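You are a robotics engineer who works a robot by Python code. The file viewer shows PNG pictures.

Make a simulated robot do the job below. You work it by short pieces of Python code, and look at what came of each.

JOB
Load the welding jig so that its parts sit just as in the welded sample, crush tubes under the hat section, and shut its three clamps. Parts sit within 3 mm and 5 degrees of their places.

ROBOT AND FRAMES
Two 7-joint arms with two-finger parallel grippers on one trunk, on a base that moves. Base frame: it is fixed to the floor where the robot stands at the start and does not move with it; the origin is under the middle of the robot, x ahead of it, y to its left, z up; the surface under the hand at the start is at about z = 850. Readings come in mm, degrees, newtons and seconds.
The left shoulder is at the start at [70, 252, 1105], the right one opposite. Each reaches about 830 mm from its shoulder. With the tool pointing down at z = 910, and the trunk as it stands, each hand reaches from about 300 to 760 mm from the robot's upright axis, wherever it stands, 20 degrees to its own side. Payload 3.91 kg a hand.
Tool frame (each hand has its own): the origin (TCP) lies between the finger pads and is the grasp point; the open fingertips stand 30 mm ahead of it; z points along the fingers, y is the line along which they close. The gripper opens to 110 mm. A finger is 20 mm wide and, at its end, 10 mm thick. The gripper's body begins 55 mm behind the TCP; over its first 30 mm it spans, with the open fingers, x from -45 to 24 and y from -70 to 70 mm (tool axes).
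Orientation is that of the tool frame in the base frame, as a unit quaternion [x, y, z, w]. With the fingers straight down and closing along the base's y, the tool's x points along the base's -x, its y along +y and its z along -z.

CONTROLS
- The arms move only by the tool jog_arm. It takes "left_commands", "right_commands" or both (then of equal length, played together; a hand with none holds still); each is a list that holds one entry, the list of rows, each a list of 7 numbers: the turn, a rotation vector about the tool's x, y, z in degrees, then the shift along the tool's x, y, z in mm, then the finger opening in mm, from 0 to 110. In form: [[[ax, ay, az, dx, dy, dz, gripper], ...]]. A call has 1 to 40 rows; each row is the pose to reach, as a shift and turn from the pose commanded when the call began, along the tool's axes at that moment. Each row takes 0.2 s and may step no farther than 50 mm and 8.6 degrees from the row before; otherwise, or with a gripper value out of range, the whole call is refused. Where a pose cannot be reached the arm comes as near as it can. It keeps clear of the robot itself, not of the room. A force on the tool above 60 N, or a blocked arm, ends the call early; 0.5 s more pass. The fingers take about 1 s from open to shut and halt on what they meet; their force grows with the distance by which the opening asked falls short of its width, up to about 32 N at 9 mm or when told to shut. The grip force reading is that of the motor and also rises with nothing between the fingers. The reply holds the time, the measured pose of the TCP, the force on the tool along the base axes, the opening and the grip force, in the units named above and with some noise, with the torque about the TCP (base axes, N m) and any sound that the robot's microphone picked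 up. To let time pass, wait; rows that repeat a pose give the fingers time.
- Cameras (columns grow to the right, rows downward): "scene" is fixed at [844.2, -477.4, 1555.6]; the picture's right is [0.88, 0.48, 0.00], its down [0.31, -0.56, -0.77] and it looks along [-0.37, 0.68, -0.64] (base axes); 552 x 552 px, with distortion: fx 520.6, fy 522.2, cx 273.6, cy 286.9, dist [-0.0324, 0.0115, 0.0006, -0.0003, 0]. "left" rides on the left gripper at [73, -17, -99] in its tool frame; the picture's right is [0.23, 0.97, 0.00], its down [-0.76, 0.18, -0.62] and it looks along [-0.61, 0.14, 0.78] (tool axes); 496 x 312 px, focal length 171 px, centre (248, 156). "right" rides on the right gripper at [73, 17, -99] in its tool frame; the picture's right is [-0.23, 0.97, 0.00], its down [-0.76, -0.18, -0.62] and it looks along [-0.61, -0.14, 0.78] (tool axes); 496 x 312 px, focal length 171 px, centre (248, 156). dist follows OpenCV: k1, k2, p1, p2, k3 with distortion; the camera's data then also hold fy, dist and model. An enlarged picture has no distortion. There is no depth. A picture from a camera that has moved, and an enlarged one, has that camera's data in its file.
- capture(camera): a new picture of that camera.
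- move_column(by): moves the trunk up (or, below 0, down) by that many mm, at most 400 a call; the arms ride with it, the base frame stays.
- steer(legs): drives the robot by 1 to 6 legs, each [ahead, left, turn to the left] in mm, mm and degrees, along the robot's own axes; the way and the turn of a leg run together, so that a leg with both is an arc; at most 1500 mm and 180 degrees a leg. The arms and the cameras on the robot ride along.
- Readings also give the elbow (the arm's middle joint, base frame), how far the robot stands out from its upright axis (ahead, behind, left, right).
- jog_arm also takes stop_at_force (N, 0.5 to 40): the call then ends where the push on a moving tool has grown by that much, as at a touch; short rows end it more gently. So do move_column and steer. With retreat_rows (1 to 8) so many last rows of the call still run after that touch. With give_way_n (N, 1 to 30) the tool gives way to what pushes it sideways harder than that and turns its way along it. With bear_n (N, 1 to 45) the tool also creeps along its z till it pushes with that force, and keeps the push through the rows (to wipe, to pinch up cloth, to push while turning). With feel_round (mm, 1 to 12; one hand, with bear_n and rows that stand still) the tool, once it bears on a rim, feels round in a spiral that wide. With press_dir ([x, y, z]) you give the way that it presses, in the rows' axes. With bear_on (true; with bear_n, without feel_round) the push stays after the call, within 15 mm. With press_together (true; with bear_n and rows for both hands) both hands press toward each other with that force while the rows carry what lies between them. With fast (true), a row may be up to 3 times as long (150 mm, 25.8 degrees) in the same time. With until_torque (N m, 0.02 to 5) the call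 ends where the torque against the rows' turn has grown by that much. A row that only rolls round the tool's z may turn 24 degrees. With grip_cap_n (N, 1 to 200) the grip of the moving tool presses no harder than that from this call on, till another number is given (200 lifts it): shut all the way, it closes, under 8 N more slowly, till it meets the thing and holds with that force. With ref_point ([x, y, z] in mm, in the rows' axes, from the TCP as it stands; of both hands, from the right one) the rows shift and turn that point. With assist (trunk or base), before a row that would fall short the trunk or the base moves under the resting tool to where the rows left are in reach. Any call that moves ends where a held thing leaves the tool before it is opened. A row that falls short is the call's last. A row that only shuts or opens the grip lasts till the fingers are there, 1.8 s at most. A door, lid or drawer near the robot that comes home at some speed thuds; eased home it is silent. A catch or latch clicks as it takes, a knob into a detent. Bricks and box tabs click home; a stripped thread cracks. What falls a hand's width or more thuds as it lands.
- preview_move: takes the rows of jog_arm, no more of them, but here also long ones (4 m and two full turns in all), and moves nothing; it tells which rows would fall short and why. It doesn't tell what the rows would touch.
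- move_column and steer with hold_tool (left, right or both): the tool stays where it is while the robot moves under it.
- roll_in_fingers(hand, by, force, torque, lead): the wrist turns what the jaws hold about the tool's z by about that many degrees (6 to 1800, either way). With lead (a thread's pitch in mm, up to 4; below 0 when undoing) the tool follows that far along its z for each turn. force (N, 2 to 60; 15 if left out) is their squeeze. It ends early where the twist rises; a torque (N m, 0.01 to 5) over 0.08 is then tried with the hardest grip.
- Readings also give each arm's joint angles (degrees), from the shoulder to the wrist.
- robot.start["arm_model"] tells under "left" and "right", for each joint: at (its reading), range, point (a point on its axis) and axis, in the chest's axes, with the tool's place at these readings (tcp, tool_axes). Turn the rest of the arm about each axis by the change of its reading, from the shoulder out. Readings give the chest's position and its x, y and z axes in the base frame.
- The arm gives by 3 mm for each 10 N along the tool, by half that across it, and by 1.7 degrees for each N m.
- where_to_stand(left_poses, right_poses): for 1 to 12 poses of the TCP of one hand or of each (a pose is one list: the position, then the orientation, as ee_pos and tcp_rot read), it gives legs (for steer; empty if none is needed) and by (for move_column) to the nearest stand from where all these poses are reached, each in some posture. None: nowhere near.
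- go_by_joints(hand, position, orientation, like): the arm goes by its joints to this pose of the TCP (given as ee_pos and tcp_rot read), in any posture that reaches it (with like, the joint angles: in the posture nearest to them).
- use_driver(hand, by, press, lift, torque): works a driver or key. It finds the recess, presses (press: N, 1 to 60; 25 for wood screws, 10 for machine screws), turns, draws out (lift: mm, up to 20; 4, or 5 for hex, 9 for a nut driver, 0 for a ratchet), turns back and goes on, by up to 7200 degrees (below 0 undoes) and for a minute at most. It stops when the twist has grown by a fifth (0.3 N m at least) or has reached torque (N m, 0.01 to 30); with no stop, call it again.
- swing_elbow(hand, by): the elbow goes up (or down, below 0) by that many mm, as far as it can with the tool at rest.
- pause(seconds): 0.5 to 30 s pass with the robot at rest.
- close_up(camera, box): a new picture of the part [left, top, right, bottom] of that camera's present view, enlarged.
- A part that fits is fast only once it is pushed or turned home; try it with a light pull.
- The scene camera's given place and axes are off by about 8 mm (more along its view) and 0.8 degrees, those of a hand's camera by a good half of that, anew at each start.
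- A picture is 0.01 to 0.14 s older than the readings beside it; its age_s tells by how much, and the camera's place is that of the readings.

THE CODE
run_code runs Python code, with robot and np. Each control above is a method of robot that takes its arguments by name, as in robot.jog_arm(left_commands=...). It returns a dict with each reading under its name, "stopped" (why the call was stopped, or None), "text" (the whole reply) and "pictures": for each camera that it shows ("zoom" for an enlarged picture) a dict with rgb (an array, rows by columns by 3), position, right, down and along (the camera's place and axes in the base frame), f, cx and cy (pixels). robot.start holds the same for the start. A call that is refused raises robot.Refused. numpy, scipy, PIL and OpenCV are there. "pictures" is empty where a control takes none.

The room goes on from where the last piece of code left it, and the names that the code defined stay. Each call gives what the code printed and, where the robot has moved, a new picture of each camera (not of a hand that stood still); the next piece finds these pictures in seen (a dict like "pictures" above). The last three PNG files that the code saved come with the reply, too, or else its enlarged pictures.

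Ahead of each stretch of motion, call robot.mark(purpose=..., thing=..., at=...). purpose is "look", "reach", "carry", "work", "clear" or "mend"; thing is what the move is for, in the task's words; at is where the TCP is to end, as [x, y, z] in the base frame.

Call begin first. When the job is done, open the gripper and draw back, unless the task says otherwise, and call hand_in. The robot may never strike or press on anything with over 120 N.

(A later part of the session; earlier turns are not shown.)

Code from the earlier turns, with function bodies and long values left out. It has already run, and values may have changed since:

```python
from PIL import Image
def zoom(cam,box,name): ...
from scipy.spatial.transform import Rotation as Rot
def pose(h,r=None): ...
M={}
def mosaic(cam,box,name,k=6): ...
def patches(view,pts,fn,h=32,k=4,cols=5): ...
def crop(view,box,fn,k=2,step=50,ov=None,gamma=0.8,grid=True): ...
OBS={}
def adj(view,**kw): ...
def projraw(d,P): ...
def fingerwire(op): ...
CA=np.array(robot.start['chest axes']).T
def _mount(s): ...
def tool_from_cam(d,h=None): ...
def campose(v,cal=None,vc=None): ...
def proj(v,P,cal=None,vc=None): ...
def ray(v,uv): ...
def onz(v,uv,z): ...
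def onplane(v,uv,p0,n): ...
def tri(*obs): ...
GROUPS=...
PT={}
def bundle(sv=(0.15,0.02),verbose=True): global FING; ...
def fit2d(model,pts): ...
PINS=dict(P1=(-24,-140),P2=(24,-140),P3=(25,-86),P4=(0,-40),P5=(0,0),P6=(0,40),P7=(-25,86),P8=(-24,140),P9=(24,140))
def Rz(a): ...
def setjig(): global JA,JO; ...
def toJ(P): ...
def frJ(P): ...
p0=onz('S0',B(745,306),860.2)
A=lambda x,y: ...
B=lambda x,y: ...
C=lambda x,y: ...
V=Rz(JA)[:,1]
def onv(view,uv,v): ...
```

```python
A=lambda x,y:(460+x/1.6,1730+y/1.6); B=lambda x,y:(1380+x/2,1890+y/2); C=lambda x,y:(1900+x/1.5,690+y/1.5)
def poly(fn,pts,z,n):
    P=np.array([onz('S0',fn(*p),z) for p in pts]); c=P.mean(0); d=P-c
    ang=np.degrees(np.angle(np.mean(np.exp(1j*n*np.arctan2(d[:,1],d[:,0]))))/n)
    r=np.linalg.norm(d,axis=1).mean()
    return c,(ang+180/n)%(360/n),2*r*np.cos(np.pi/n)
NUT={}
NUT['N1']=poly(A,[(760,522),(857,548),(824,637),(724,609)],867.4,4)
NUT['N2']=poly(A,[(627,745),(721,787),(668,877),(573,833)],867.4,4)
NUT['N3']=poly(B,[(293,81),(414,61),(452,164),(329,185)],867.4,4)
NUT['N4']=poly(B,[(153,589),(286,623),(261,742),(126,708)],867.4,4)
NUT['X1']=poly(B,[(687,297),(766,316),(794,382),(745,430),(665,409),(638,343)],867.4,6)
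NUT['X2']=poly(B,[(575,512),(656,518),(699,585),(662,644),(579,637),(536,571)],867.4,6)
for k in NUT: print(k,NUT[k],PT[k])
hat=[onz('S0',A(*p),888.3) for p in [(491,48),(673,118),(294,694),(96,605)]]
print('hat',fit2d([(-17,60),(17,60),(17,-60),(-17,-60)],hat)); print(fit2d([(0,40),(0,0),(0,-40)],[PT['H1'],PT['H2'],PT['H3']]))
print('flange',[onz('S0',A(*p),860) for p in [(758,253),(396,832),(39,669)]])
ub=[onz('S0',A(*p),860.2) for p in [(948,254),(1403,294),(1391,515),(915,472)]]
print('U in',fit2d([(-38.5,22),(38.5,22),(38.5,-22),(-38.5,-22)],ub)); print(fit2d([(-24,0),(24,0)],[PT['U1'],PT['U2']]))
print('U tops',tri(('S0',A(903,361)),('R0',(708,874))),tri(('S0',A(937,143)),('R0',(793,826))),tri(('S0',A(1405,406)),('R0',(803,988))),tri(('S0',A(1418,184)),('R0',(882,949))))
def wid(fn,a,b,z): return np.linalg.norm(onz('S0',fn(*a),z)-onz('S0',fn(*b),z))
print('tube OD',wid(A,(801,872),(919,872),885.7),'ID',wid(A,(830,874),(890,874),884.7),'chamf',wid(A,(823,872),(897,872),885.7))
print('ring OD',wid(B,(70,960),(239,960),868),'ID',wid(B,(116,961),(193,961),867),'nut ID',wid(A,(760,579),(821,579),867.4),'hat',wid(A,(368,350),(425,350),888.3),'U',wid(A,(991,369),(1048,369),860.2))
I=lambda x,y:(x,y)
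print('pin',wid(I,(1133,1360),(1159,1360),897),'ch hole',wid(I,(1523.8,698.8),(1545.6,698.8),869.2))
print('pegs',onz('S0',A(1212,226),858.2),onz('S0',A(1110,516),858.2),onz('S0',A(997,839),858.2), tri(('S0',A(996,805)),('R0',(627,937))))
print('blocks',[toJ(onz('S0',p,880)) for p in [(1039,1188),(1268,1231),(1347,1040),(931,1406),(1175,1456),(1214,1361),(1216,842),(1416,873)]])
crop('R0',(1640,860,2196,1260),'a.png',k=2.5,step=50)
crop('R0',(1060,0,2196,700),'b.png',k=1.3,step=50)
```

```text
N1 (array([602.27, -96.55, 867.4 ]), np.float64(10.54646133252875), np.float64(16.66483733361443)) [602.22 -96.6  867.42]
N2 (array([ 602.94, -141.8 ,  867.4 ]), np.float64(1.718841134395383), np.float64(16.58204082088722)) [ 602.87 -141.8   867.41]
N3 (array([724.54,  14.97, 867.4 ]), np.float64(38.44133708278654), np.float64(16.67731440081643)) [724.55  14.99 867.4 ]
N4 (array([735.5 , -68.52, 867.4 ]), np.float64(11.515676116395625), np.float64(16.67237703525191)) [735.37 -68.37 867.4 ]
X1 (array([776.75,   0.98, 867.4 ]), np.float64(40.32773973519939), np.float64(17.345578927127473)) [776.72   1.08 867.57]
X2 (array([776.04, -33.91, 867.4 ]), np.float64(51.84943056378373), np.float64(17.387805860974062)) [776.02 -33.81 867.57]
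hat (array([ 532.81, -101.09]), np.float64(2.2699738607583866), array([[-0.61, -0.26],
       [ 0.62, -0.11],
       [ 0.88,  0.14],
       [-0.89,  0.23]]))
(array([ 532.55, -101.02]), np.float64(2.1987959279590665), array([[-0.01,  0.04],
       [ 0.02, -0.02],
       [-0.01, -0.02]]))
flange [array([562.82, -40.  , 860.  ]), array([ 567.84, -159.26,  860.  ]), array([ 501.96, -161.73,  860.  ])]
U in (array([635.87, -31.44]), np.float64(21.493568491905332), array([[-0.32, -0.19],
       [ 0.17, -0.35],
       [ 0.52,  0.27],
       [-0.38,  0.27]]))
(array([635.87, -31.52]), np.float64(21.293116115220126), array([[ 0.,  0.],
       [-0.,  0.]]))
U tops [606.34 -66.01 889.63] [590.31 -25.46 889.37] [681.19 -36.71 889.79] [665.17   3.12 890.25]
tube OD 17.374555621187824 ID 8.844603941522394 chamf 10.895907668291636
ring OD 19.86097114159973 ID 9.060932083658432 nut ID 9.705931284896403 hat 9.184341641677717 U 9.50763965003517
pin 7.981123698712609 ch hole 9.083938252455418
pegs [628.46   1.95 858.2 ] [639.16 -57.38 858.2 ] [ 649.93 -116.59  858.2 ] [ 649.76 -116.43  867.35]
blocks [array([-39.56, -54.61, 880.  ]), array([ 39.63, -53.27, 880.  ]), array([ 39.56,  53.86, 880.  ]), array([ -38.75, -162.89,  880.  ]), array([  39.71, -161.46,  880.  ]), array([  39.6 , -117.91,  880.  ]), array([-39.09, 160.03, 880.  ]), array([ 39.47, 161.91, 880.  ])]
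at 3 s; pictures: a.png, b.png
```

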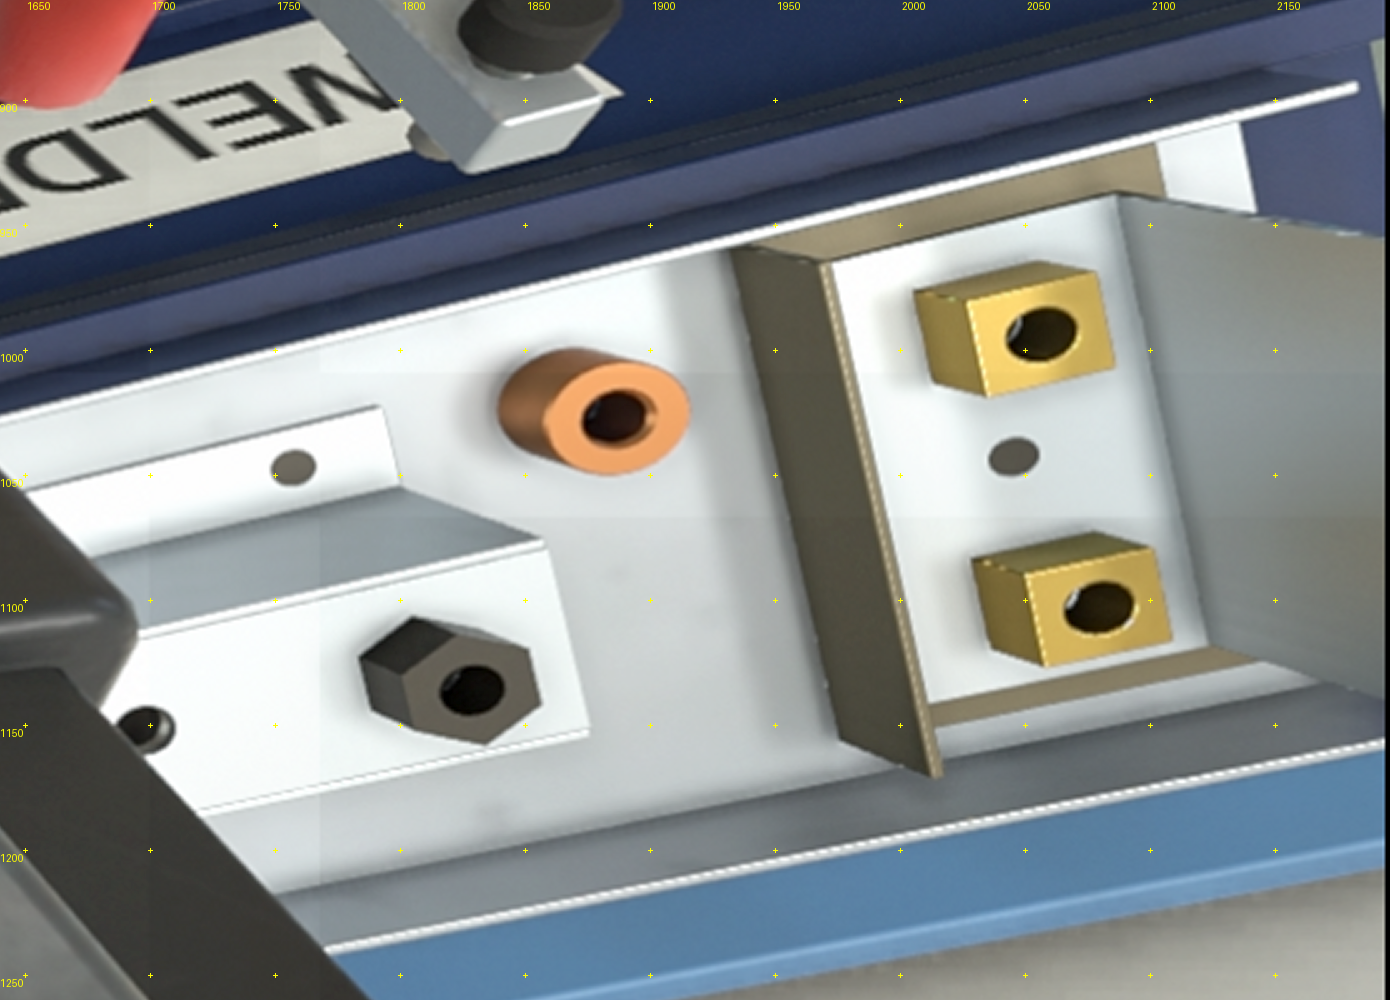

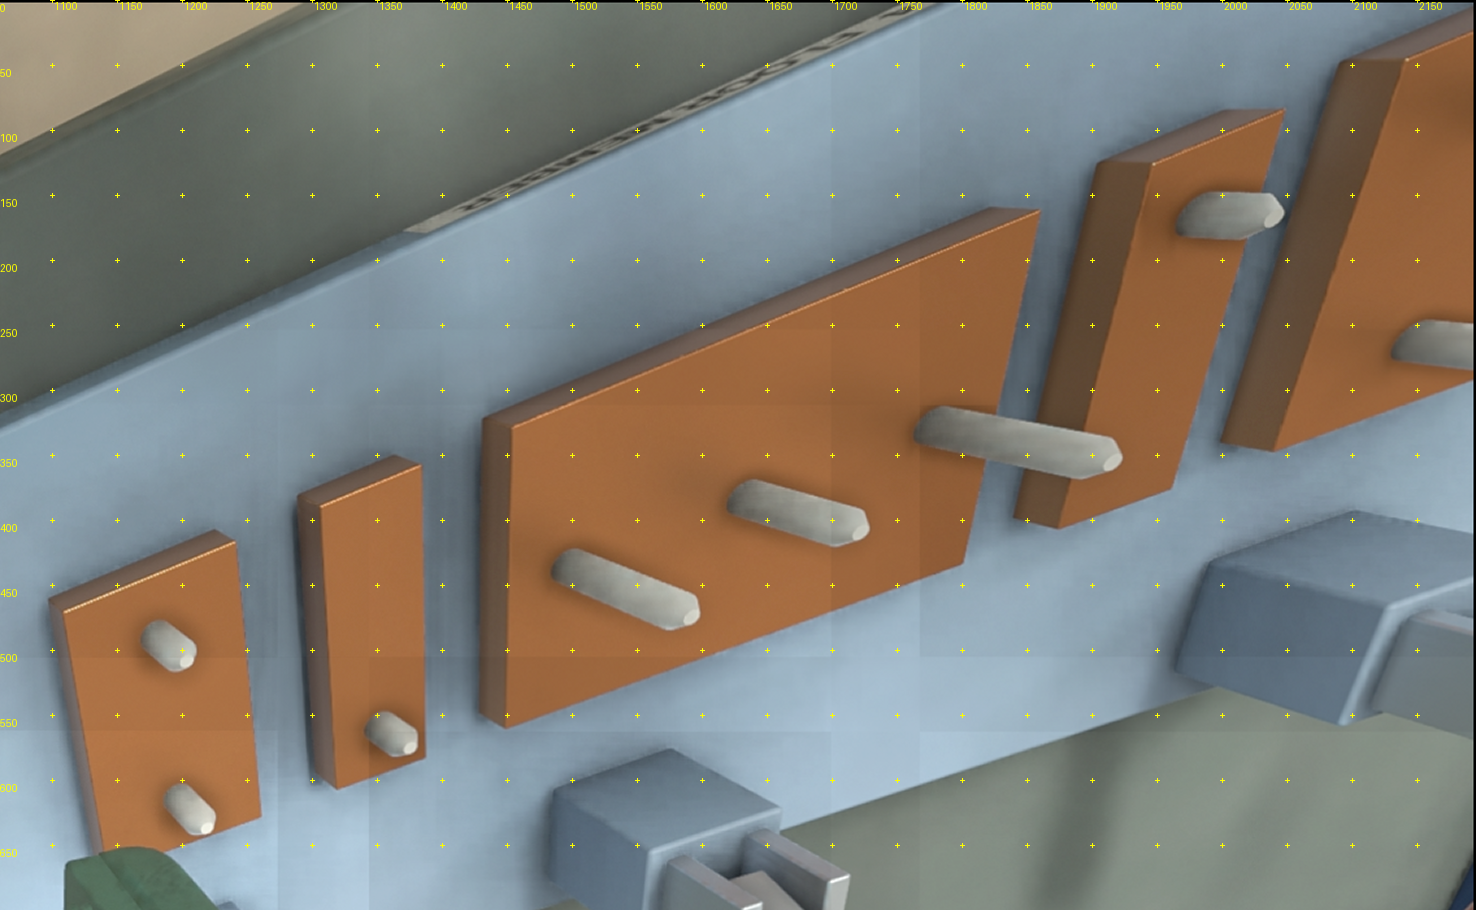

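```python
Rr=lambda x,y:(1640+x/2.5,860+y/2.5); Rb=lambda x,y:(1060+x/1.3,y/1.3)
print('block',toJ(tri(('R0',Rb(512,428)),('L0',(1273,381)))),toJ(tri(('R0',Rb(1040,210)),('L0',(1547,394)))),toJ(tri(('R0',Rb(506,729)),('L0',(1287,547)))))
sp={'nA':tri(('S0',C(325,267)),('R0',Rr(1042,334))),'nB':tri(('S0',C(539,208)),('R0',Rr(1099,607))),'w':tri(('S0',C(443,268)),('R0',Rr(1014,456))),'hx':tri(('S0',C(366,399)),('R0',Rr(472,690))),'mid':tri(('S0',C(371,546)),('R0',Rr(146,730)))}
for k in sp: print(k,toJ(sp[k]))
eu=sp['nB']-sp['nA']; eu/=np.linalg.norm(eu); ev=Rz(JA)[:,1]; en=np.cross(eu,ev); print('sample axes',eu@Rz(JA),en@Rz(JA))
def ang(pts,view,fn,p0,n):
    P=np.array([onplane(view,fn(*p),p0,en) for p in pts]); d=P-P.mean(0); a=np.arctan2(d@ev,d@eu)
    return np.degrees(np.angle(np.mean(np.exp(1j*n*a)))/n)
print('hex vertex angle',ang([(456,634),(528,648),(542,704),(487,745),(416,731),(400,675)],'R0',Rr,sp['hx'],6),ang([(322,610),(371,600),(393,622),(365,654),(315,664),(294,642)],'S0',C,sp['hx'],6))
print('table edge',toJ(onz('S0',(1296,350),850)),toJ(onz('S0',(0,2505),850)),'robot in J',toJ([0,0,0]))
print('feet',onz(dict(M['S0'],f=520.6,cx=273.6,cy=286.9),(75,545),0),onz(dict(M['S0'],f=520.6,cx=273.6,cy=286.9),(105,475),0))
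print('sample stand',toJ(onz('S0',(1872,1778),850)),toJ(onz('S0',(2268,1870),850)), onv('S0',(2416,1560),-200), onv('S0',C(655,1158),-180))
mosaic('scene',[0,0,290,552],'S0r',k=3); Image.fromarray(M['S0r']['rgb']).save('a.png')
mosaic('left',[0,0,496,312],'L0w',k=3); Image.fromarray(M['L0w']['rgb']).save('b.png')
mosaic('scene',[80,10,290,300],'S0h'); crop('S0h',(0,0,1260,1740),'c.png',k=0.9,step=100)
```

```text
block [-39.67 -53.92 879.97] [-39.83  53.86 879.64] [ 39.65 -53.82 880.31]
nA [286.77 140.58 946.15]
nB [328.48 140.67 970.26]
w [311.81 140.51 950.79]
hx [294.47  40.25 980.97]
mid [299.16   0.46 973.03]
sample axes [0.87 0.   0.5 ] [-0.5   0.    0.87]
hex vertex angle 0.5907182727351824 -1.7853998033004217
table edge [-134.1   643.89  850.  ] [-134.2  -542.08  850.  ] robot in J [-528.59 -179.55    0.  ]
feet [  -7.43 -137.73    0.  ] [-84.82  77.55   0.  ]
sample stand [ 257.96 -197.7   850.  ] [ 366.32 -197.77  850.  ] [ 373.38 -200.    980.13] [ 352.24 -180.    989.01]
at 3 s; pictures: a.png, b.png, c.png
```

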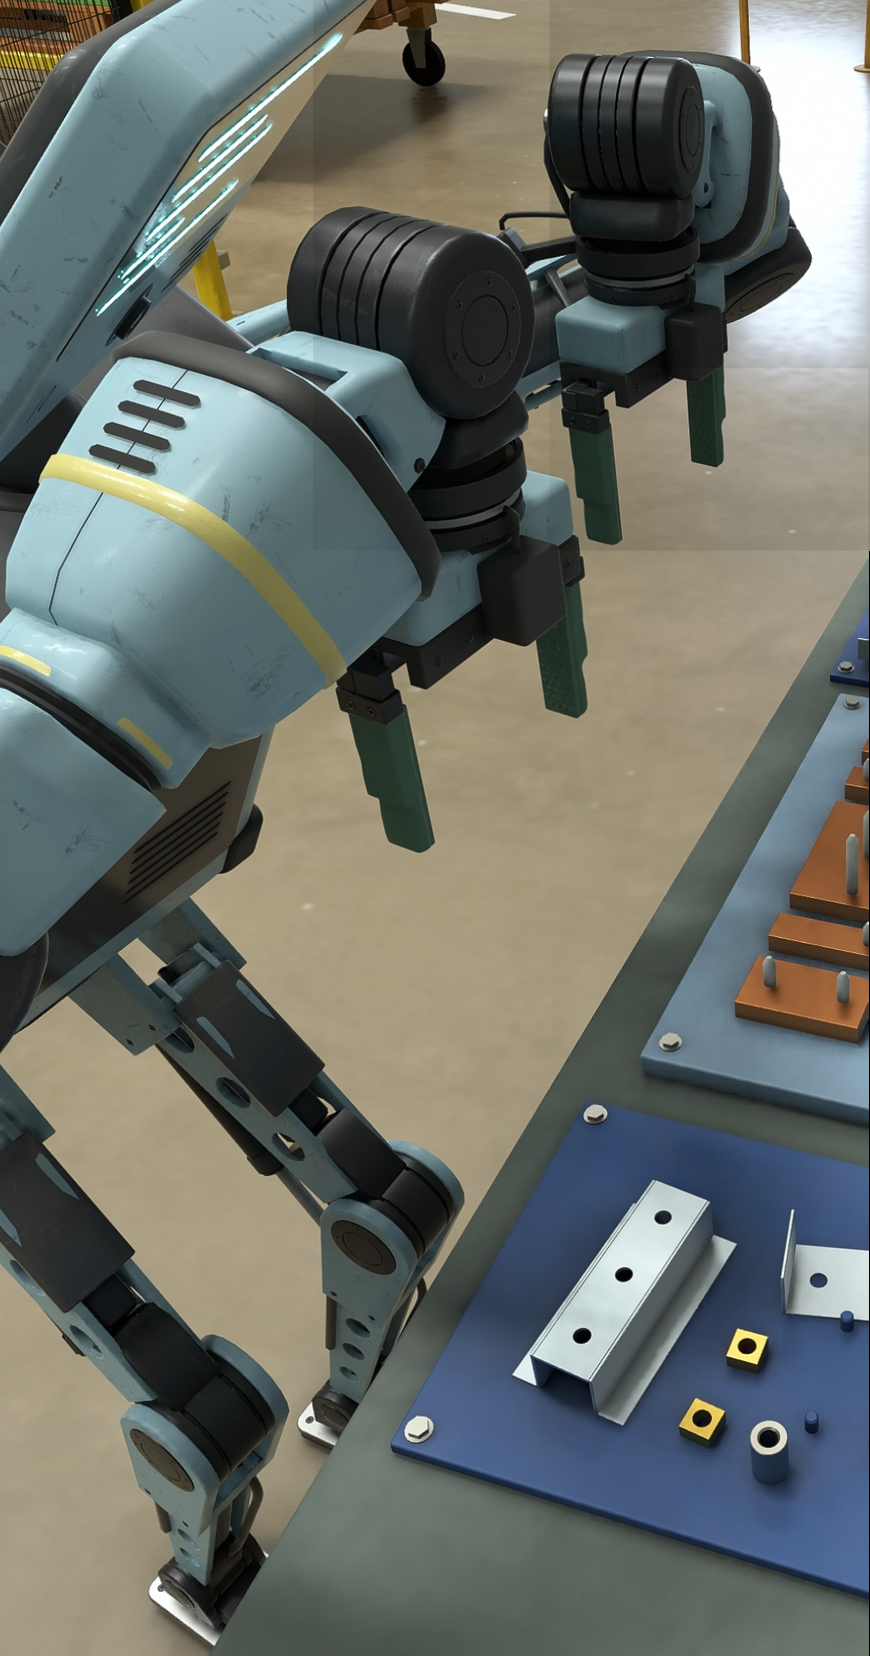

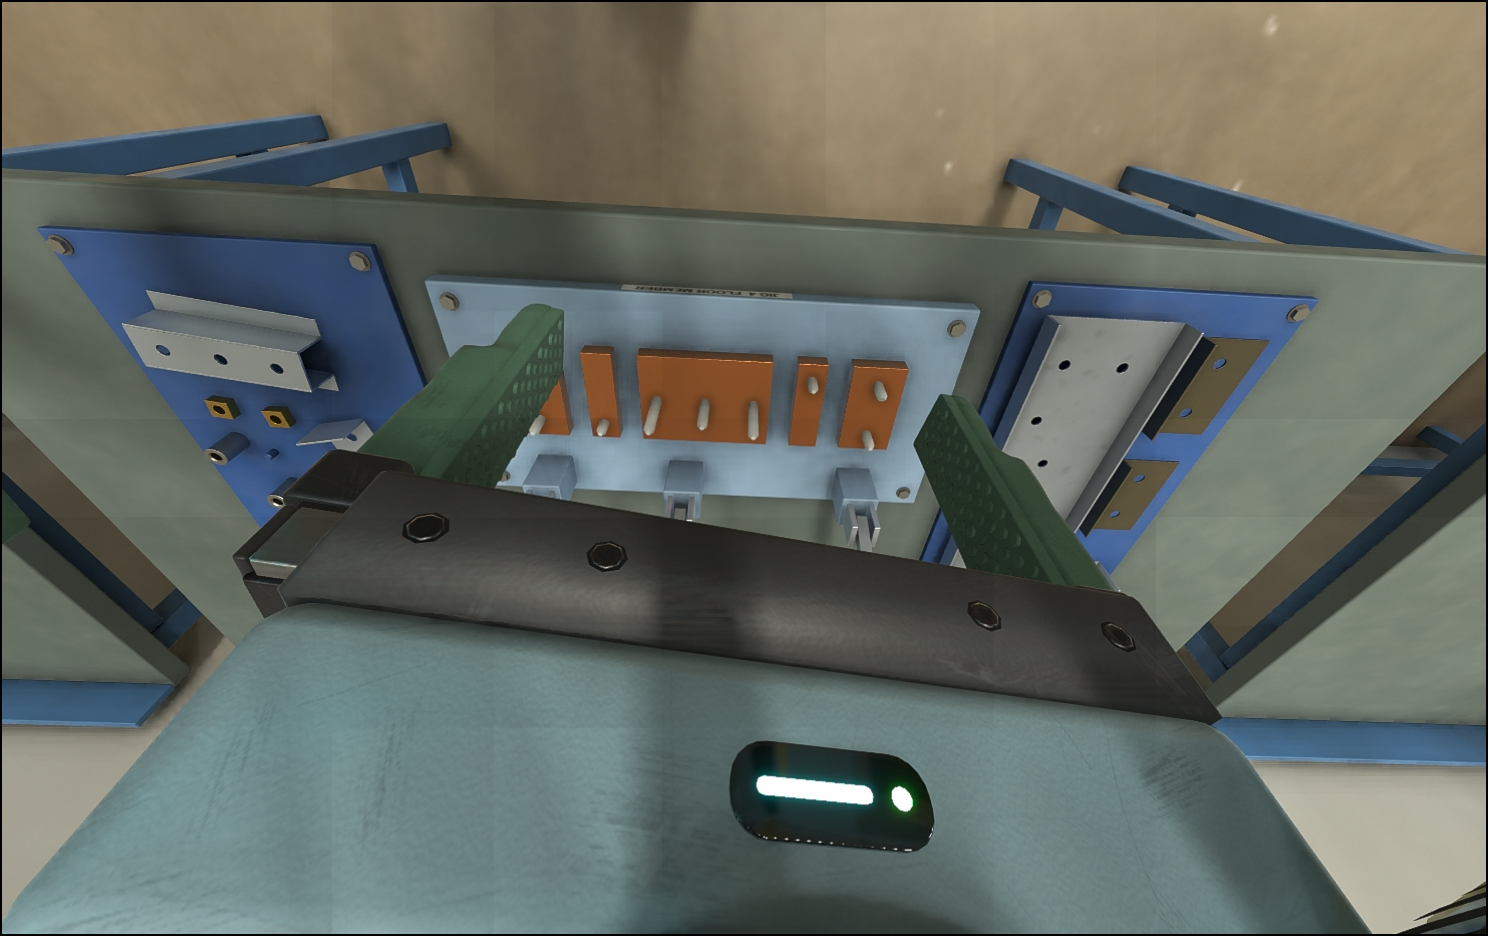

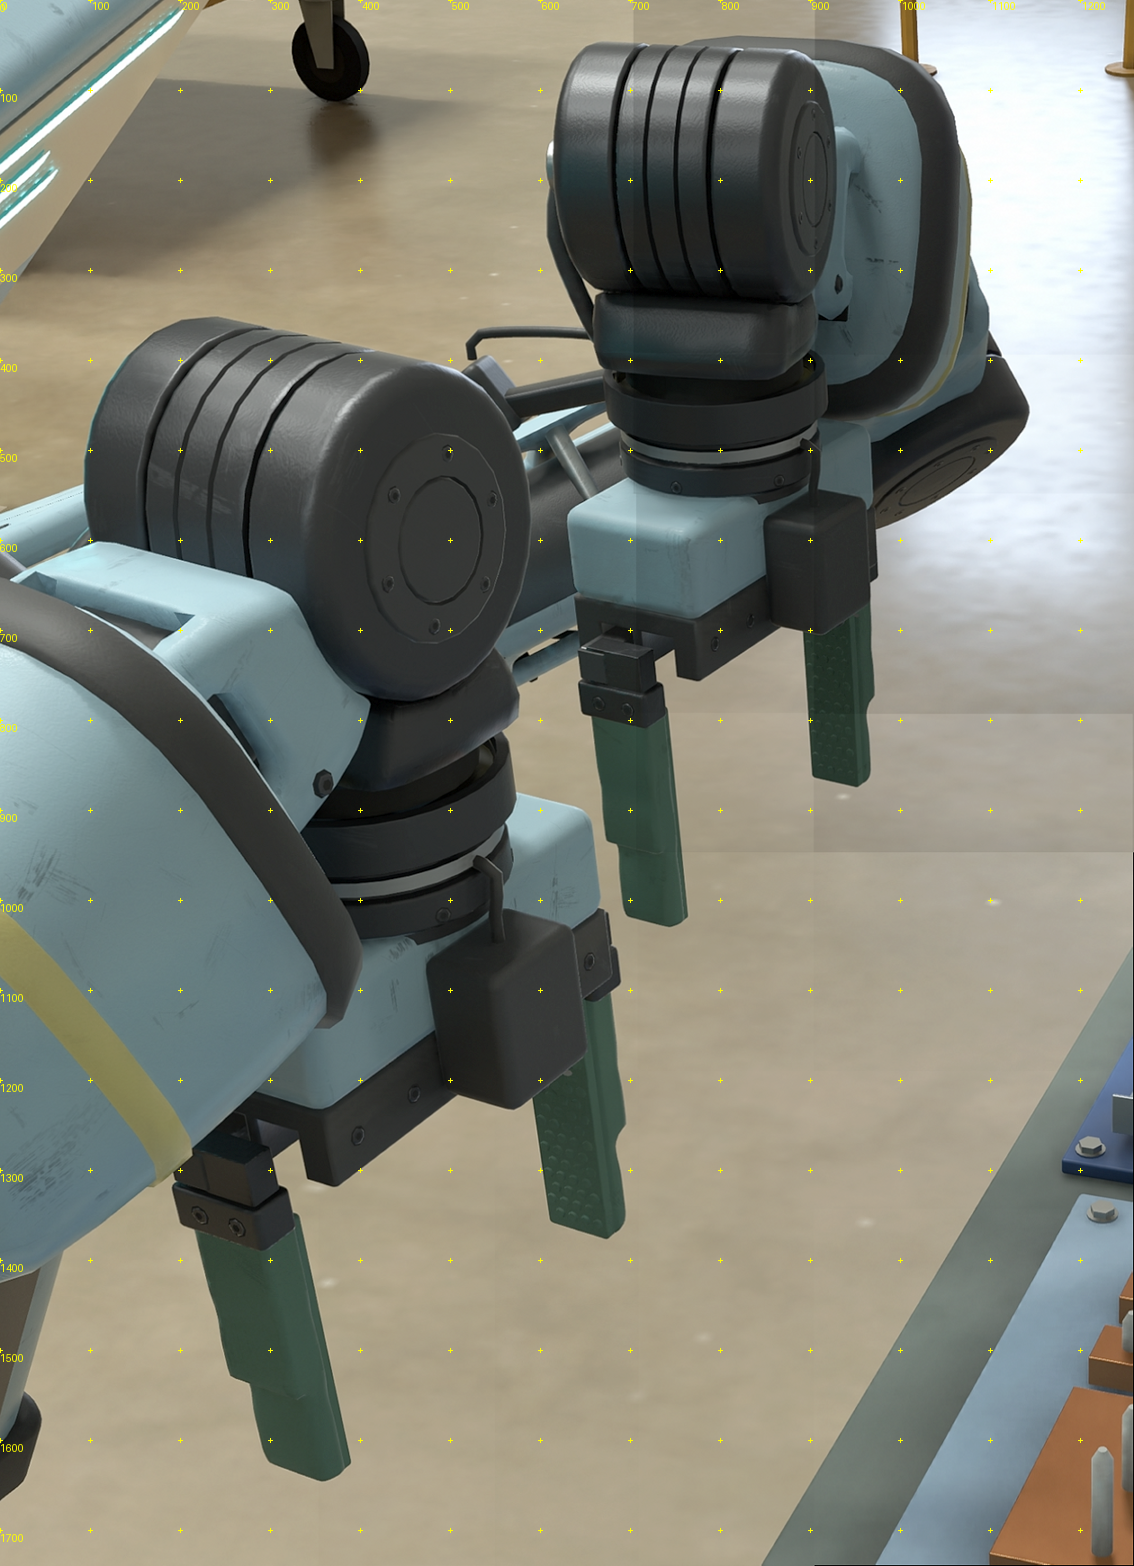

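```python
H=lambda x,y:(x/0.9,y/0.9)
tl,tr=M['S0']['tools']['l'],M['S0']['tools']['r']
def tooltri(a,b):
    Aa=np.zeros((3,3));bb=np.zeros(3)
    for (tp,tR),uv in ((tr,a),(tl,b)):
        p,w=ray('S0h',H(*uv)); p=tR.T@(p-tp); w=tR.T@w; Q=np.eye(3)-np.outer(w,w); Aa+=Q; bb+=Q@p
    return np.linalg.solve(Aa,bb)
for n,a,b in [('box bot -y',(513,1109),(821,634)),('box bot +y',(587,1055),(870,600)),('box top',(572,935),(864,500)),('blue top',(590,815),(869,425)),('rail',(337,1186),(700,681)),('holder',(264,1250),(645,727)),('step',(626,1125),(875,697)),('tip outer',(625,1217),(870,772))]: print(n,tooltri(a,b))
def toolplane(t,uv,ax,val):
    p,w=ray('S0h',H(*uv)); p=t[1].T@(p-t[0]); w=t[1].T@w; return p+w*(val-p[ax])/w[ax]
print('finger side',[toolplane(tr,q,0,-10) for q in [(609,1239),(625,1217),(617,1150),(626,1125),(617,1055),(611,995)]])
print('cam',[toolplane(tl,q,1,-17) for q in [(463,372),(480,356),(512,372),(520,420),(470,330),(595,385)]], proj('S0h',campose('L0')[0])*0.9)
for h in ('left','right'):
    p,R=campose('L0' if h=='left' else 'R0'); t=tl if h=='left' else tr; print(h,t[1].T@(p-t[0]))
R0_=np.diag([-1.,1,-1])
def TR(yaw,lean=0,roll=0):
    "tool orientation; yaw relative to the jig; lean>0 tips the wrist toward the camera side"
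    return Rz(JA+yaw)@R0_@Rot.from_euler('x',roll,degrees=True).as_matrix()@Rot.from_euler('y',-lean,degrees=True).as_matrix()
print(TR(-JA,10))
def P7(p,R): return list(map(float,p))+Rot.from_matrix(R).as_quat().tolist()
Lp=[P7(frJ([95,370,900]),TR(0)),P7(frJ([-25,398,892]),TR(0)),P7(frJ([99,398,892]),TR(180)),P7(frJ([235,443,905]),TR(0)),P7(frJ([0,-113,915]),TR(0)),P7(frJ([0,160,930]),TR(0)),P7(frJ([-54,0,915]),TR(90))]
Rp=[P7(frJ([238,-413,900]),TR(-30)),P7(frJ([236,-317,890]),TR(-30)),P7(frJ([-22,-374,895]),TR(-98)),P7(frJ([-24,-140,915]),TR(0)),P7(frJ([24,140,915]),TR(-90)),P7(frJ([0,0,980]),TR(-90))]
for a,b in ((Lp,Rp),(Lp,None),(None,Rp)):
    kw={}
    if a: kw['left_poses']=a
    if b: kw['right_poses']=b
    try: print(robot.where_to_stand(**kw)['text'])
    except Exception as e: print(e)
r=robot.preview_move(left_commands=[[[0,0,0,-100,0,230,110],[0,0,0,-300,0,230,110],[0,0,0,-500,0,230,110]]]); print(r)
```

```text
box bot -y [-42.56 -13.88 -59.31]
box bot +y [-47.16  10.07 -62.73]
box top [-47.49   9.4  -95.47]
blue top [ -26.9    48.02 -104.48]
rail [-22.03 -54.37 -55.08]
holder [-10.49 -69.83 -43.36]
step [-10.17  69.64   0.58]
tip outer [-10.19  63.93  27.19]
finger side [array([-10.  ,  56.13,  30.  ]), array([-10.  ,  64.37,  27.59]), array([-10.  ,  64.54,   5.76]), array([-10.  ,  69.8 ,   0.69]), array([-10.  ,  69.6 , -21.38]), array([-10.  ,  70.16, -39.3 ])]
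cam [array([  86.86,  -17.  , -124.39]), array([  79.07,  -17.  , -130.5 ]), array([  66.98,  -17.  , -127.19]), array([  66.15,  -17.  , -112.17]), array([  81.73,  -17.  , -138.2 ]), array([  34.72,  -17.  , -127.75])] [[498.48 437.13]]
left [  73.45  -19.95 -106.47]
right [  78.93   16.04 -102.07]
[[-0.98  0.    0.17]
 [ 0.    1.    0.  ]
 [-0.17  0.   -0.98]]
legs: [[150.0, 225.0, 0.0], [0.0, 0.0, 15.0]]
by: 100.0
legs: [[150.0, 300.0, 0.0]]
by: 100.0
legs: [[150.0, 150.0, 0.0], [0.0, 0.0, 30.0]]
by: 100.0
{'stopped': None, 'text': 'left hand would fall short: row 3 (row 3: joint 7 at its end (1 is at the shoulder); short by 124.0 mm and 0.0 degrees; no clear posture reaches the last pose from here; it does with the base 200.0 mm ahead and 0.0 to the left; with assist the robot looks for a place from which the rows are in reach)', 'left hand would fall short': 'row 3 (row 3: joint 7 at its end (1 is at the shoulder); short by 124.0 mm and 0.0 degrees; no clear posture reaches the last pose from here; it does with the base 200.0 mm ahead and 0.0 to the left; with assist the robot looks for a place from which the rows are in reach)', 'pictures': {}}
at 3 s; pictures: scene
```

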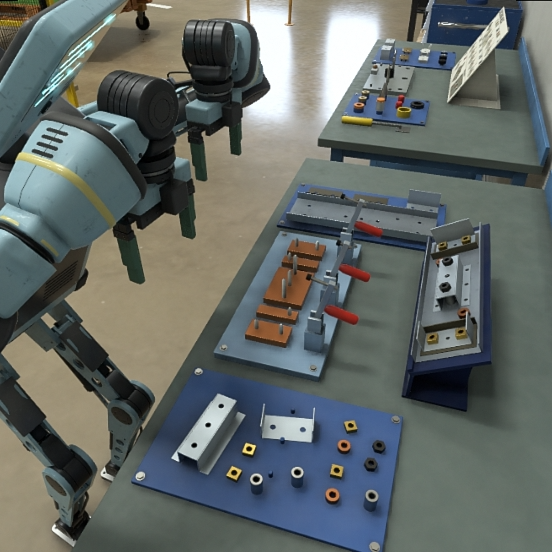

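```python
AM=robot.start['arm_model']
def _rod(a,t):
    K=np.array([[0,-a[2],a[1]],[a[2],0,-a[0]],[-a[1],a[0],0]]); return np.eye(3)+np.sin(t)*K+(1-np.cos(t))*K@K
AMN={h:dict(at=np.array(AM[h]['at']),rng=np.array(AM[h]['range']),pt=np.array(AM[h]['point']),ax=np.array([np.array(a)/np.linalg.norm(a) for a in AM[h]['axis']]),tcp=np.array(AM[h]['tcp']),tR=Rot.from_matrix(np.array(AM[h]['tool_axes']).T).as_matrix()) for h in AM}
def fk(h,q):
    m=AMN[h]; R=np.eye(3); t=np.zeros(3); P=[];Ax=[]
    for i in range(7):
        P.append(R@m['pt'][i]+t); Ax.append(R@m['ax'][i])
        Ri=_rod(m['ax'][i],np.radians(q[i]-m['at'][i])); t=t+R@(m['pt'][i]-Ri@m['pt'][i]); R=R@Ri
    return R@m['tcp']+t,R@m['tR'],np.array(P),np.array(Ax)
print(CA@fk('left',AM['left']['at'])[1])
def ik(h,p,R,chest,q0,iters=60,null=0.0):
    cp,cR=chest; p=cR.T@(p-cp); R=cR.T@R; m=AMN[h]; q=np.array(q0,float); mid=m['rng'].mean(1); hw=(m['rng'][:,1]-m['rng'][:,0])/2
    for it in range(iters):
        tp,tR,P,Ax=fk(h,q); e=np.r_[p-tp,200*Rot.from_matrix(R@tR.T).as_rotvec()]
        J=np.r_[np.cross(Ax,tp-P).T,200*Ax.T]
        Ji=J.T@np.linalg.inv(J@J.T+25*np.eye(6)); dq=np.degrees(Ji@e)
        if null and it<iters-6:
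            mg=hw-np.abs(q-mid); g=-np.sign(q-mid)*np.exp(-np.maximum(mg,0)/12)*null
            dq+=(np.eye(7)-Ji@J)@g
        q=np.clip(q+dq*min(1,15/max(1e-9,np.abs(dq).max())),m['rng'][:,0],m['rng'][:,1])
    tp,tR,P,Ax=fk(h,q); e=np.r_[p-tp,200*Rot.from_matrix(R@tR.T).as_rotvec()]
    return q,np.linalg.norm(e),cp+cR@P[3],(hw-np.abs(q-mid))
def chest_at(u,v,hd,dz=0):
    Rb_=Rz(JA+hd); return frJ([u,v,0])+Rb_@np.array([52.5,0,1115.1+dz]),Rb_@CA
def survey(h,seq,chest):
    q=AMN[h]['at'].copy(); tp,tR,_,_=fk(h,q); pp,pR=chest[0]+chest[1]@tp,chest[1]@tR
    for n,pj,R in seq:
        p=frJ(pj); rv=Rot.from_matrix(R@pR.T).as_rotvec()
        for s in np.linspace(0,1,6)[1:]:
            q,e,el,mg=ik(h,pp+(p-pp)*s,Rot.from_rotvec(rv*s).as_matrix()@pR,chest,q,iters=15 if s<1 else 60,null=8)
        pp,pR=p,R
        print(f'  {h[0]} {n:8s} err {e:5.1f} q',np.round(q).astype(int),'margin %d (j%d)'%(mg.min(),mg.argmin()+1),'elbow',np.round(toJ(el)).astype(int))
LS=[('ch',[195,370,903],TR(0)),('ch up',[195,370,990],TR(0)),('ch pl up',[-54,100,980],TR(90)),('ch pl',[-54,100,915],TR(90)),('D2',[99,398,893],TR(179)),('mid',[-20,200,1000],TR(90)),('D2 pl',[0,-113,916],TR(0)),('D1',[-25,398,893],TR(0)),('D1 pl',[0,113,916],TR(0)),('L',[235,443,905],TR(0,10)),('L pl',[0,161,930],TR(0,10))]
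RS=[('ch',[-10,262,903],TR(0)),('ch up',[-10,262,990],TR(0)),('ch pl',[54,-105,915],TR(90)),('x',[0,-200,1000],TR(0)),('C3',[238,-413,900],TR(-30)),('P6',[0,40,925],TR(-10)),('X1',[236,-317,890],TR(-60)),('hat',[-22,-374,895],TR(-98)),('hat pl',[0,0,980],TR(-90)),('P1',[-24,-140,917],TR(0)),('P9',[24,130,917],TR(-90,-16))]
for st in ((-390,0,0,0),(-390,0,0,100),(-410,150,0,0),(-410,150,0,100)):
    print(st); survey('left',LS,chest_at(*st)); survey('right',RS,chest_at(*st))
```

```text
93 -83  82 -83] margin 18 (j2) elbow [   7  193 1143]
  l D1       err   0.0 q [ 122   87  -97  129  -93   86 -138] margin 14 (j4) elbow [-271  583 1104]
  l D1 pl    err   0.0 q [127  35 -99 125 -87  83 -90] margin 18 (j4) elbow [ -32  418 1142]
  l L        err   0.0 q [ 121   54  -96   71  -90   77 -163] margin 9 (j7) elbow [-100  503 1110]
  l L pl     err   0.0 q [129  45 -98 135 -96  84 -90] margin 9 (j4) elbow [ -67  467 1144]
  r ch       err  99.1 q [119 -23 -92  56 -89  88 -92] margin 0 (j2) elbow [ -25  -94 1102]
  r ch up    err  98.4 q [134 -23 -91  54 -75  90 -94] margin 0 (j2) elbow [ -35  -94 1179]
  r ch pl    err  58.6 q [ 121   32  -92  113  -89   88 -172] margin 0 (j7) elbow [ -23 -404 1115]
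  r x        err   0.0 q [ 138   51  -94  128  -75   91 -103] margin 15 (j4) elbow [ -99 -492 1177]
  r C3       err   0.0 q [ 123   45 -101   61  -84   84 -134] margin 30 (j6) elbow [ -65 -467 1117]
  r P6       err   0.0 q [129   7 -98 106 -82  81 -73] margin 30 (j2) elbow [  10 -266 1158]
  r X1       err   0.0 q [ 123   39 -102   69  -84   82  -91] margin 32 (j6) elbow [ -44 -440 1118]
  r hat      err   0.0 q [121  83 -96 131 -93  87 -35] margin 13 (j4) elbow [-252 -579 1104]
  r hat pl   err   0.0 q [135  15 -94 111 -76  85   5] margin 30 (j6) elbow [  -2 -308 1192]
  r P1       err   0.0 q [ 129   40 -100  132  -87   83  -89] margin 12 (j4) elbow [ -50 -445 1145]
  r P9       err   0.0 q [122   1 -94  95 -89  70   4] margin 24 (j2) elbow [  13 -230 1119]
(-390, 0, 0, 100)
  l ch       err   0.0 q [ 111   49  -97   76  -92   76 -152] margin 20 (j7) elbow [ -82  483 1169]
  l ch up    err   0.0 q [ 121   51  -97   80  -88   84 -151] margin 20 (j7) elbow [ -87  491 1209]
  l ch pl up err   0.0 q [ 123   32 -101  134  -94   81   12] margin 10 (j4) elbow [ -22  403 1220]
  l ch pl    err   0.0 q [ 115   31 -107  131 -105   78   12] margin 13 (j4) elbow [ -21  399 1176]
  l D2       err   0.0 q [110  66 -98  99 -97  74  34] margin 41 (j6) elbow [-158  543 1173]
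  l mid      err   0.0 q [124  53 -98 134 -91  85  -8] margin 9 (j4) elbow [ -95  498 1219]
  l D2 pl    err   0.0 q [ 113   -6 -101   90  -97   80  -83] margin 17 (j2) elbow [   6  190 1162]
  l D1       err   0.0 q [ 110   83 -104  125 -105   72 -136] margin 19 (j4) elbow [-253  579 1186]
  l D1 pl    err   0.0 q [ 113   34 -102  122 -103   80  -90] margin 21 (j4) elbow [ -31  414 1166]
  l L        err   0.0 q [ 111   52  -97   67  -92   66 -163] margin 8 (j7) elbow [ -93  494 1168]
  l L pl     err   0.0 q [ 114   44 -102  132 -114   81  -89] margin 11 (j4) elbow [ -63  463 1174]
  r ch       err 111.9 q [ 101  -23  -92   52 -107   86  -95] margin 0 (j2) elbow [ -40  -94 1113]
  r ch up    err  99.9 q [116 -23 -92  56 -92  88 -92] margin 0 (j2) elbow [ -26  -94 1189]
  r ch pl    err  53.7 q [ 128   27 -118  111  -91   65 -172] margin 0 (j7) elbow [ -12 -377 1236]
  r x        err   0.0 q [ 128   51 -103  130  -90   82 -101] margin 13 (j4) elbow [ -89 -492 1234]
  r C3       err   0.0 q [ 112   43  -99   57  -87   75 -136] margin 35 (j7) elbow [ -58 -456 1166]
  r P6       err   0.0 q [ 115    7 -102  104  -97   79  -72] margin 29 (j2) elbow [  13 -262 1176]
  r X1       err   0.0 q [111  37 -99  64 -90  75 -92] margin 40 (j6) elbow [ -40 -429 1161]
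  r hat      err   0.0 q [ 105   80  -98  126 -106   74  -33] margin 17 (j4) elbow [-237 -575 1179]
  r hat pl   err   0.0 q [122  14 -99 112 -91  82   7] margin 32 (j4) elbow [  10 -305 1215]
  r P1       err   0.0 q [ 117   39 -107  129 -104   77  -88] margin 15 (j4) elbow [ -44 -438 1184]
  r P9       err   0.0 q [ 106    1  -94   92 -104   70    2] margin 24 (j2) elbow [   4 -229 1127]
(-410, 150, 0, 0)
  l ch       err   0.0 q [ 124   33 -100   78  -85   84 -136] margin 31 (j6) elbow [ -46  560 1124]
  l ch up    err   0.0 q [ 134   32 -101   76  -77   90 -138] margin 25 (j6) elbow [ -51  555 1175]
  l ch pl up err   0.0 q [137   6 -94 109 -74  82  12] margin 28 (j2) elbow [ -21  405 1205]
  l ch pl    err   0.0 q [129   5 -98 110 -83  80  14] margin 27 (j2) elbow [ -10  401 1157]
  l D2       err   0.0 q [ 126   48 -103  105  -88   82   54] margin 33 (j6) elbow [ -98  631 1127]
  l mid      err   0.0 q [137  24 -93 117 -73  86   2] margin 27 (j4) elbow [ -38  508 1202]
  l D2 pl    err 113.8 q [121 -23 -92  49 -87  89 -98] margin 0 (j2) elbow [ -46  244 1112]
  l D1       err   0.0 q [ 124   61 -100  132  -92   84 -109] margin 11 (j4) elbow [-151  678 1117]
  l D1 pl    err   0.0 q [128   8 -98 103 -84  81 -86] margin 30 (j2) elbow [  -9  419 1149]
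  l L        err   0.0 q [ 123   40  -99   75  -92   77 -144] margin 27 (j7) elbow [ -66  593 1118]
  l L pl     err   0.0 q [131  16 -99 116 -93  82 -80] margin 27 (j4) elbow [ -17  466 1165]
  r ch       err   0.0 q [125  -5 -98  91 -84  81 -85] margin 18 (j2) elbow [ -12  -44 1136]
  r ch up    err   0.0 q [136  -5 -94  90 -74  85 -87] margin 18 (j2) elbow [ -23  -46 1196]
  r ch pl    err 131.5 q [ 122   55  -93  115  -89   89 -172] margin 0 (j7) elbow [-124 -357 1112]
  r x        err   0.0 q [ 135   73  -92  122  -79   99 -130] margin 16 (j6) elbow [-219 -412 1139]
  r C3       err  16.7 q [ 119   39  -97   23  -83   87 -165] margin 7 (j7) elbow [ -63 -289 1101]
  r P6       err   0.0 q [129  34 -99 121 -85  83 -84] margin 23 (j4) elbow [ -50 -262 1151]
  r X1       err   0.0 q [ 121   41 -100   44  -83   84 -118] margin 30 (j6) elbow [ -71 -300 1107]
  r hat      err   0.0 q [118  92 -92 109 -91  87 -65] margin 28 (j6) elbow [-324 -436 1104]
  r hat pl   err   0.0 q [134  41 -95 123 -78  88  -9] margin 21 (j4) elbow [ -78 -299 1173]
  r P1       err   0.0 q [ 126   68  -98  132  -89   87 -117] margin 12 (j4) elbow [-190 -400 1120]
  r P9       err   0.0 q [122  27 -94 112 -88  71  -5] margin 31 (j4) elbow [ -30 -226 1116]
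(-410, 150, 0, 100)
  l ch       err   0.0 q [ 113   32  -99   74  -92   77 -137] margin 34 (j7) elbow [ -44  551 1166]
  l ch up    err   0.0 q [ 122   33  -99   78  -86   83 -136] margin 31 (j6) elbow [ -46  560 1215]
  l ch pl up err   0.0 q [ 124    5 -100  110  -89   79   15] margin 27 (j2) elbow [  -7  400 1226]
  l ch pl    err   0.0 q [ 115    4 -104  107  -98   78   15] margin 27 (j2) elbow [  -7  397 1174]
  l D2       err   0.0 q [ 112   47 -101  101  -98   75   54] margin 40 (j6) elbow [ -93  624 1167]
  l mid      err   0.0 q [ 126   23 -100  119  -88   81    5] margin 25 (j4) elbow [ -24  505 1237]
  l D2 pl    err 128.2 q [ 104  -23  -92   45 -103   86 -100] margin 0 (j2) elbow [ -56  244 1128]
  l D1       err   0.0 q [ 108   59 -102  127 -108   77 -109] margin 16 (j4) elbow [-146  671 1161]
  l D1 pl    err   0.0 q [ 113    7 -101  100  -98   80  -86] margin 30 (j2) elbow [  -9  416 1164]
  l L        err   0.0 q [ 112   38  -99   71  -97   68 -144] margin 27 (j7) elbow [ -62  584 1167]
  l L pl     err   0.0 q [ 117   15 -103  114 -108   80  -78] margin 30 (j4) elbow [ -12  462 1184]
  r ch       err   0.0 q [ 112   -6 -101   88  -97   79  -85] margin 17 (j2) elbow [ -15  -40 1155]
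  r ch up    err   0.0 q [122  -5 -97  91 -87  82 -85] margin 18 (j2) elbow [ -11  -44 1219]
  r ch pl    err 125.9 q [ 131   49 -123  112  -92   65 -172] margin 0 (j7) elbow [-103 -335 1237]
  r x        err   0.0 q [ 127   74 -101  124  -91   85 -130] margin 20 (j4) elbow [-221 -414 1214]
  r C3       err  27.7 q [ 109   38  -97   22  -79   77 -165] margin 7 (j7) elbow [ -65 -285 1151]
  r P6       err   0.0 q [ 116   33 -103  118 -100   79  -83] margin 25 (j4) elbow [ -46 -258 1181]
  r X1       err   0.0 q [ 109   37  -96   36  -85   76 -122] margin 33 (j4) elbow [ -62 -279 1151]
  r hat      err   0.0 q [104  89 -95 106 -96  70 -64] margin 38 (j4) elbow [-305 -434 1193]
  r hat pl   err   0.0 q [120  41 -97 123 -94  84  -8] margin 20 (j4) elbow [ -70 -299 1204]
  r P1       err   0.0 q [ 113   66 -102  128 -104   77 -116] margin 15 (j4) elbow [-181 -395 1181]
  r P9       err   0.0 q [ 106   26  -93  109 -103   70   -7] margin 34 (j4) elbow [ -38 -223 1131]
at 3 s; pictures: none, as the robot has not moved
```

```python
LAST=dict(robot.start)
def rel_row(p0,R0,p,R,g): return [*map(float,np.degrees(Rot.from_matrix(R0.T@R).as_rotvec())),*map(float,R0.T@(p-p0)),float(g)]
def emu(h,seq,st):
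    u,v=st; Rb_=Rz(JA); o=frJ([u,v,0]); p0,R0=pose(h)
    rows=[rel_row(p0,R0,Rb_.T@(frJ(pj)-o),Rb_.T@R,40) for n,pj,R in seq]
    print(h,st,[(i+1,s[0]) for i,s in enumerate(seq)] if st==(-395,0) else '','\n   ',robot.preview_move(**{h+'_commands':[rows]})['text'])
L1=[('ch',[95,370,903],TR(0)),('ch up',[95,370,990],TR(0)),('ch pl up',[-54,0,980],TR(90)),('ch pl',[-54,0,915],TR(90)),('D2',[99,398,893],TR(180)),('mid',[-20,200,1000],TR(90)),('D2 pl',[0,-113,916],TR(0)),('D1',[-25,398,893],TR(0)),('D1 pl',[0,113,916],TR(0)),('L',[235,443,905],TR(0,0)),('L pl',[0,161,930],TR(0,0))]
R1=[('C3u',[238,-413,980],TR(-30)),('C3',[238,-413,900],TR(-30)),('m',[0,-300,1000],TR(-20)),('P6',[0,40,925],TR(-10)),('X1',[236,-317,890],TR(-60)),('P1',[-24,-140,917],TR(0,10)),('hat',[-22,-374,895],TR(-98)),('hat pl',[0,0,980],TR(-90)),('P9',[24,130,917],TR(-90,-20)),('P8',[-24,140,917],TR(-90))]
for st in ((-395,0),(-410,0),(-410,20)):
    emu('left',L1,st); emu('right',R1,st)
```

```text
left (-395, 0) [(1, 'ch'), (2, 'ch up'), (3, 'ch pl up'), (4, 'ch pl'), (5, 'D2'), (6, 'mid'), (7, 'D2 pl'), (8, 'D1'), (9, 'D1 pl'), (10, 'L'), (11, 'L pl')] 
    left hand would fall short: row 7, 8 (row 7: the arm would meet the other arm; short by 185.0 mm and 51.0 degrees; another posture of the arm reaches the last pose; with assist the robot looks for a place from which the rows are in reach)
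right (-395, 0) [(1, 'C3u'), (2, 'C3'), (3, 'm'), (4, 'P6'), (5, 'X1'), (6, 'P1'), (7, 'hat'), (8, 'hat pl'), (9, 'P9'), (10, 'P8')] 
    every row is in reach
left (-410, 0)  
    left hand would fall short: row 7, 8 (row 7: the arm would meet the other arm; short by 202.0 mm and 56.0 degrees; another posture of the arm reaches the last pose; with assist the robot looks for a place from which the rows are in reach)
right (-410, 0)  
    every row is in reach
left (-410, 20)  
    left hand would fall short: row 3, 4, 5, 7, 8 (row 3: the arm would meet the other arm; short by 110.0 mm and 24.0 degrees; another posture of the arm reaches the last pose; with assist the robot looks for a place from which the rows are in reach)
right (-410, 20)  
    every row is in reach
at 3 s; pictures: scene
```

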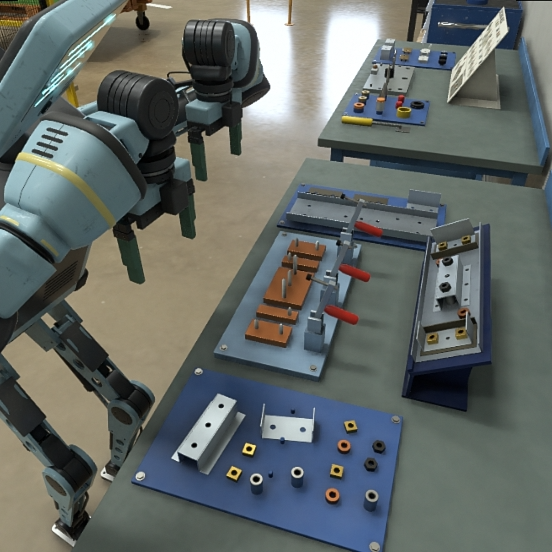

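```python
def upd(r):
    LAST.update({k:v for k,v in r.items() if k!='pictures'}); return r
def status(r,hands=('left','right')):
    if r.get('stopped'): print('STOPPED:',r['stopped'])
    for h in hands:
        p,R=pose(h); Rj=Rz(JA).T@R@R0_
        print(h,'J',toJ(p),'ypr',Rot.from_matrix(Rj).as_euler('ZYX',degrees=True),'F',LAST[h+'_contact_force'],r.get(h+'_mean force'),'T',LAST[h+'_ft_torque'],'open',LAST[h+'_opening'],LAST[h+'_finger_force'],'\n     q',LAST[h+'_joint angles'],'elbowJ',np.round(toJ(LAST[h+'_elbow'])))
    known=('time_s','left_','right_','trunk travel','robot x','stands out','chest')
    ex=[l for l in r['text'].split('\n') if not l.startswith(known)]
    if ex: print('NOTE',ex)
robot.mark(purpose='reach',thing='channel on the left tray',at=frJ([95,370,903]).tolist())
r=upd(robot.move_column(by=100,hold_tool='both')); print(r['text'])
```

```text
time_s: 5.3
left_ee_pos: [335.5, 272.1, 1141.2]
left_tcp_rot: [-0.001, 1.0, 0.0, -0.001]
left_contact_force: [-0.4, 0.8, -0.2]
left_ft_torque: [-0.02, -0.01, 0.02]
left_opening: 110.0
left_finger_force: 0.0
left_joint angles: [120.4, 64.7, -81.2, 130.9, -71.6, 101.8, -111.4]
left_elbow: [199.5, 539.0, 1257.9]
right_ee_pos: [431.5, -23.5, 1150.5]
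right_tcp_rot: [0.0, 1.0, 0.0, -0.001]
right_contact_force: [-0.2, -0.2, 0.7]
right_ft_torque: [-0.01, -0.01, -0.05]
right_opening: 110.0
right_finger_force: 0.0
right_joint angles: [115.6, 15.8, -78.9, 95.8, -80.1, 102.4, -98.1]
right_elbow: [362.6, -314.4, 1269.5]
trunk travel left (down, up): [-470.0, 44.0]
robot x, y, heading: [-1.3, 1.5, 0.1]
stands out: [477.0, 280.0, 606.0, 378.0]
chest position: [17.6, -0.5, 1221.4]
chest axes: [[0.9559, 0.0, -0.2936], [0.0, 1.0, 0.0], [0.2936, 0.0, 0.9559]]
at 5 s; pictures: scene
```

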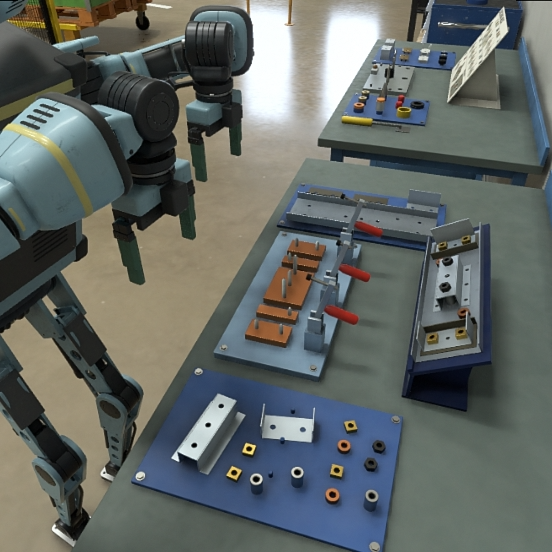

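```python
def emu2(LS,RS,st):
    u,v=st; Rb_=Rz(JA); o=frJ([u,v,0]); kw={}
    for h,seq in (('left',LS),('right',RS)):
        p0,R0=pose(h); kw[h+'_commands']=[[rel_row(p0,R0,Rb_.T@(frJ(pj)-o),Rb_.T@R,40) for n,pj,R in seq]]
    print(st,robot.preview_move(**kw)['text'])
Rpark=('park',[80,-400,1020],TR(-20)); Lpark=('park',[-20,380,1050],TR(20))
R2=[('C3u',[238,-413,980],TR(-30)),('C3',[238,-413,900],TR(-30)),('m',[0,-300,1000],TR(-20)),('P6',[0,40,925],TR(-10)),('P7',[-25,86,913],TR(-10)),('X1',[236,-317,890],TR(-60)),('P1',[-29,-140,917],TR(0,10)),('hat',[-22,-374,895],TR(-98)),('hat pl',[0,0,980],TR(-90)),('P9',[24,130,917],TR(-90,-20)),('P8',[-24,140,917],TR(-90)),('cl',[150,-140,985],TR(0)),('cl',[50,-140,1010],TR(0,60))]
for st in ((-350,0),(-365,0),(-365,-20),(-365,20),(-380,0),(-395,0)):
    emu2(L1,[Rpark]*len(L1),st); emu2([Lpark]*len(R2),R2,st)
```

```text
(-350, 0) every row is in reach
(-350, 0) right hand would fall short: row 13 (row 13: joint 4, 5 at its end (1 is at the shoulder); short by 4.0 mm and 2.0 degrees; no clear posture reaches the last pose from here; it does with the base -71.0 mm ahead and 71.0 to the left; it does with the tool turned by [-7.0, 0.0, -13.0] degrees about the base axes; with assist the robot looks for a place from which the rows are in reach)
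(-365, 0) every row is in reach
(-365, 0) every row is in reach
(-365, -20) left hand would fall short: row 10 (row 10: joint 7 at its end (1 is at the shoulder); short by 12.0 mm and 0.0 degrees; another posture of the arm reaches the last pose; with assist the robot looks for a place from which the rows are in reach)
(-365, -20) every row is in reach
(-365, 20) every row is in reach
(-365, 20) every row is in reach
(-380, 0) left hand would fall short: row 10 (row 10: joint 7 at its end (1 is at the shoulder); short by 12.0 mm and 0.0 degrees; another posture of the arm reaches the last pose; with assist the robot looks for a place from which the rows are in reach)
(-380, 0) every row is in reach
(-395, 0) left hand would fall short: row 10 (row 10: joint 7 at its end (1 is at the shoulder); short by 25.0 mm and 0.0 degrees; another posture of the arm reaches the last pose; with assist the robot looks for a place from which the rows are in reach)
(-395, 0) every row is in reach
at 5 s; pictures: scene
```

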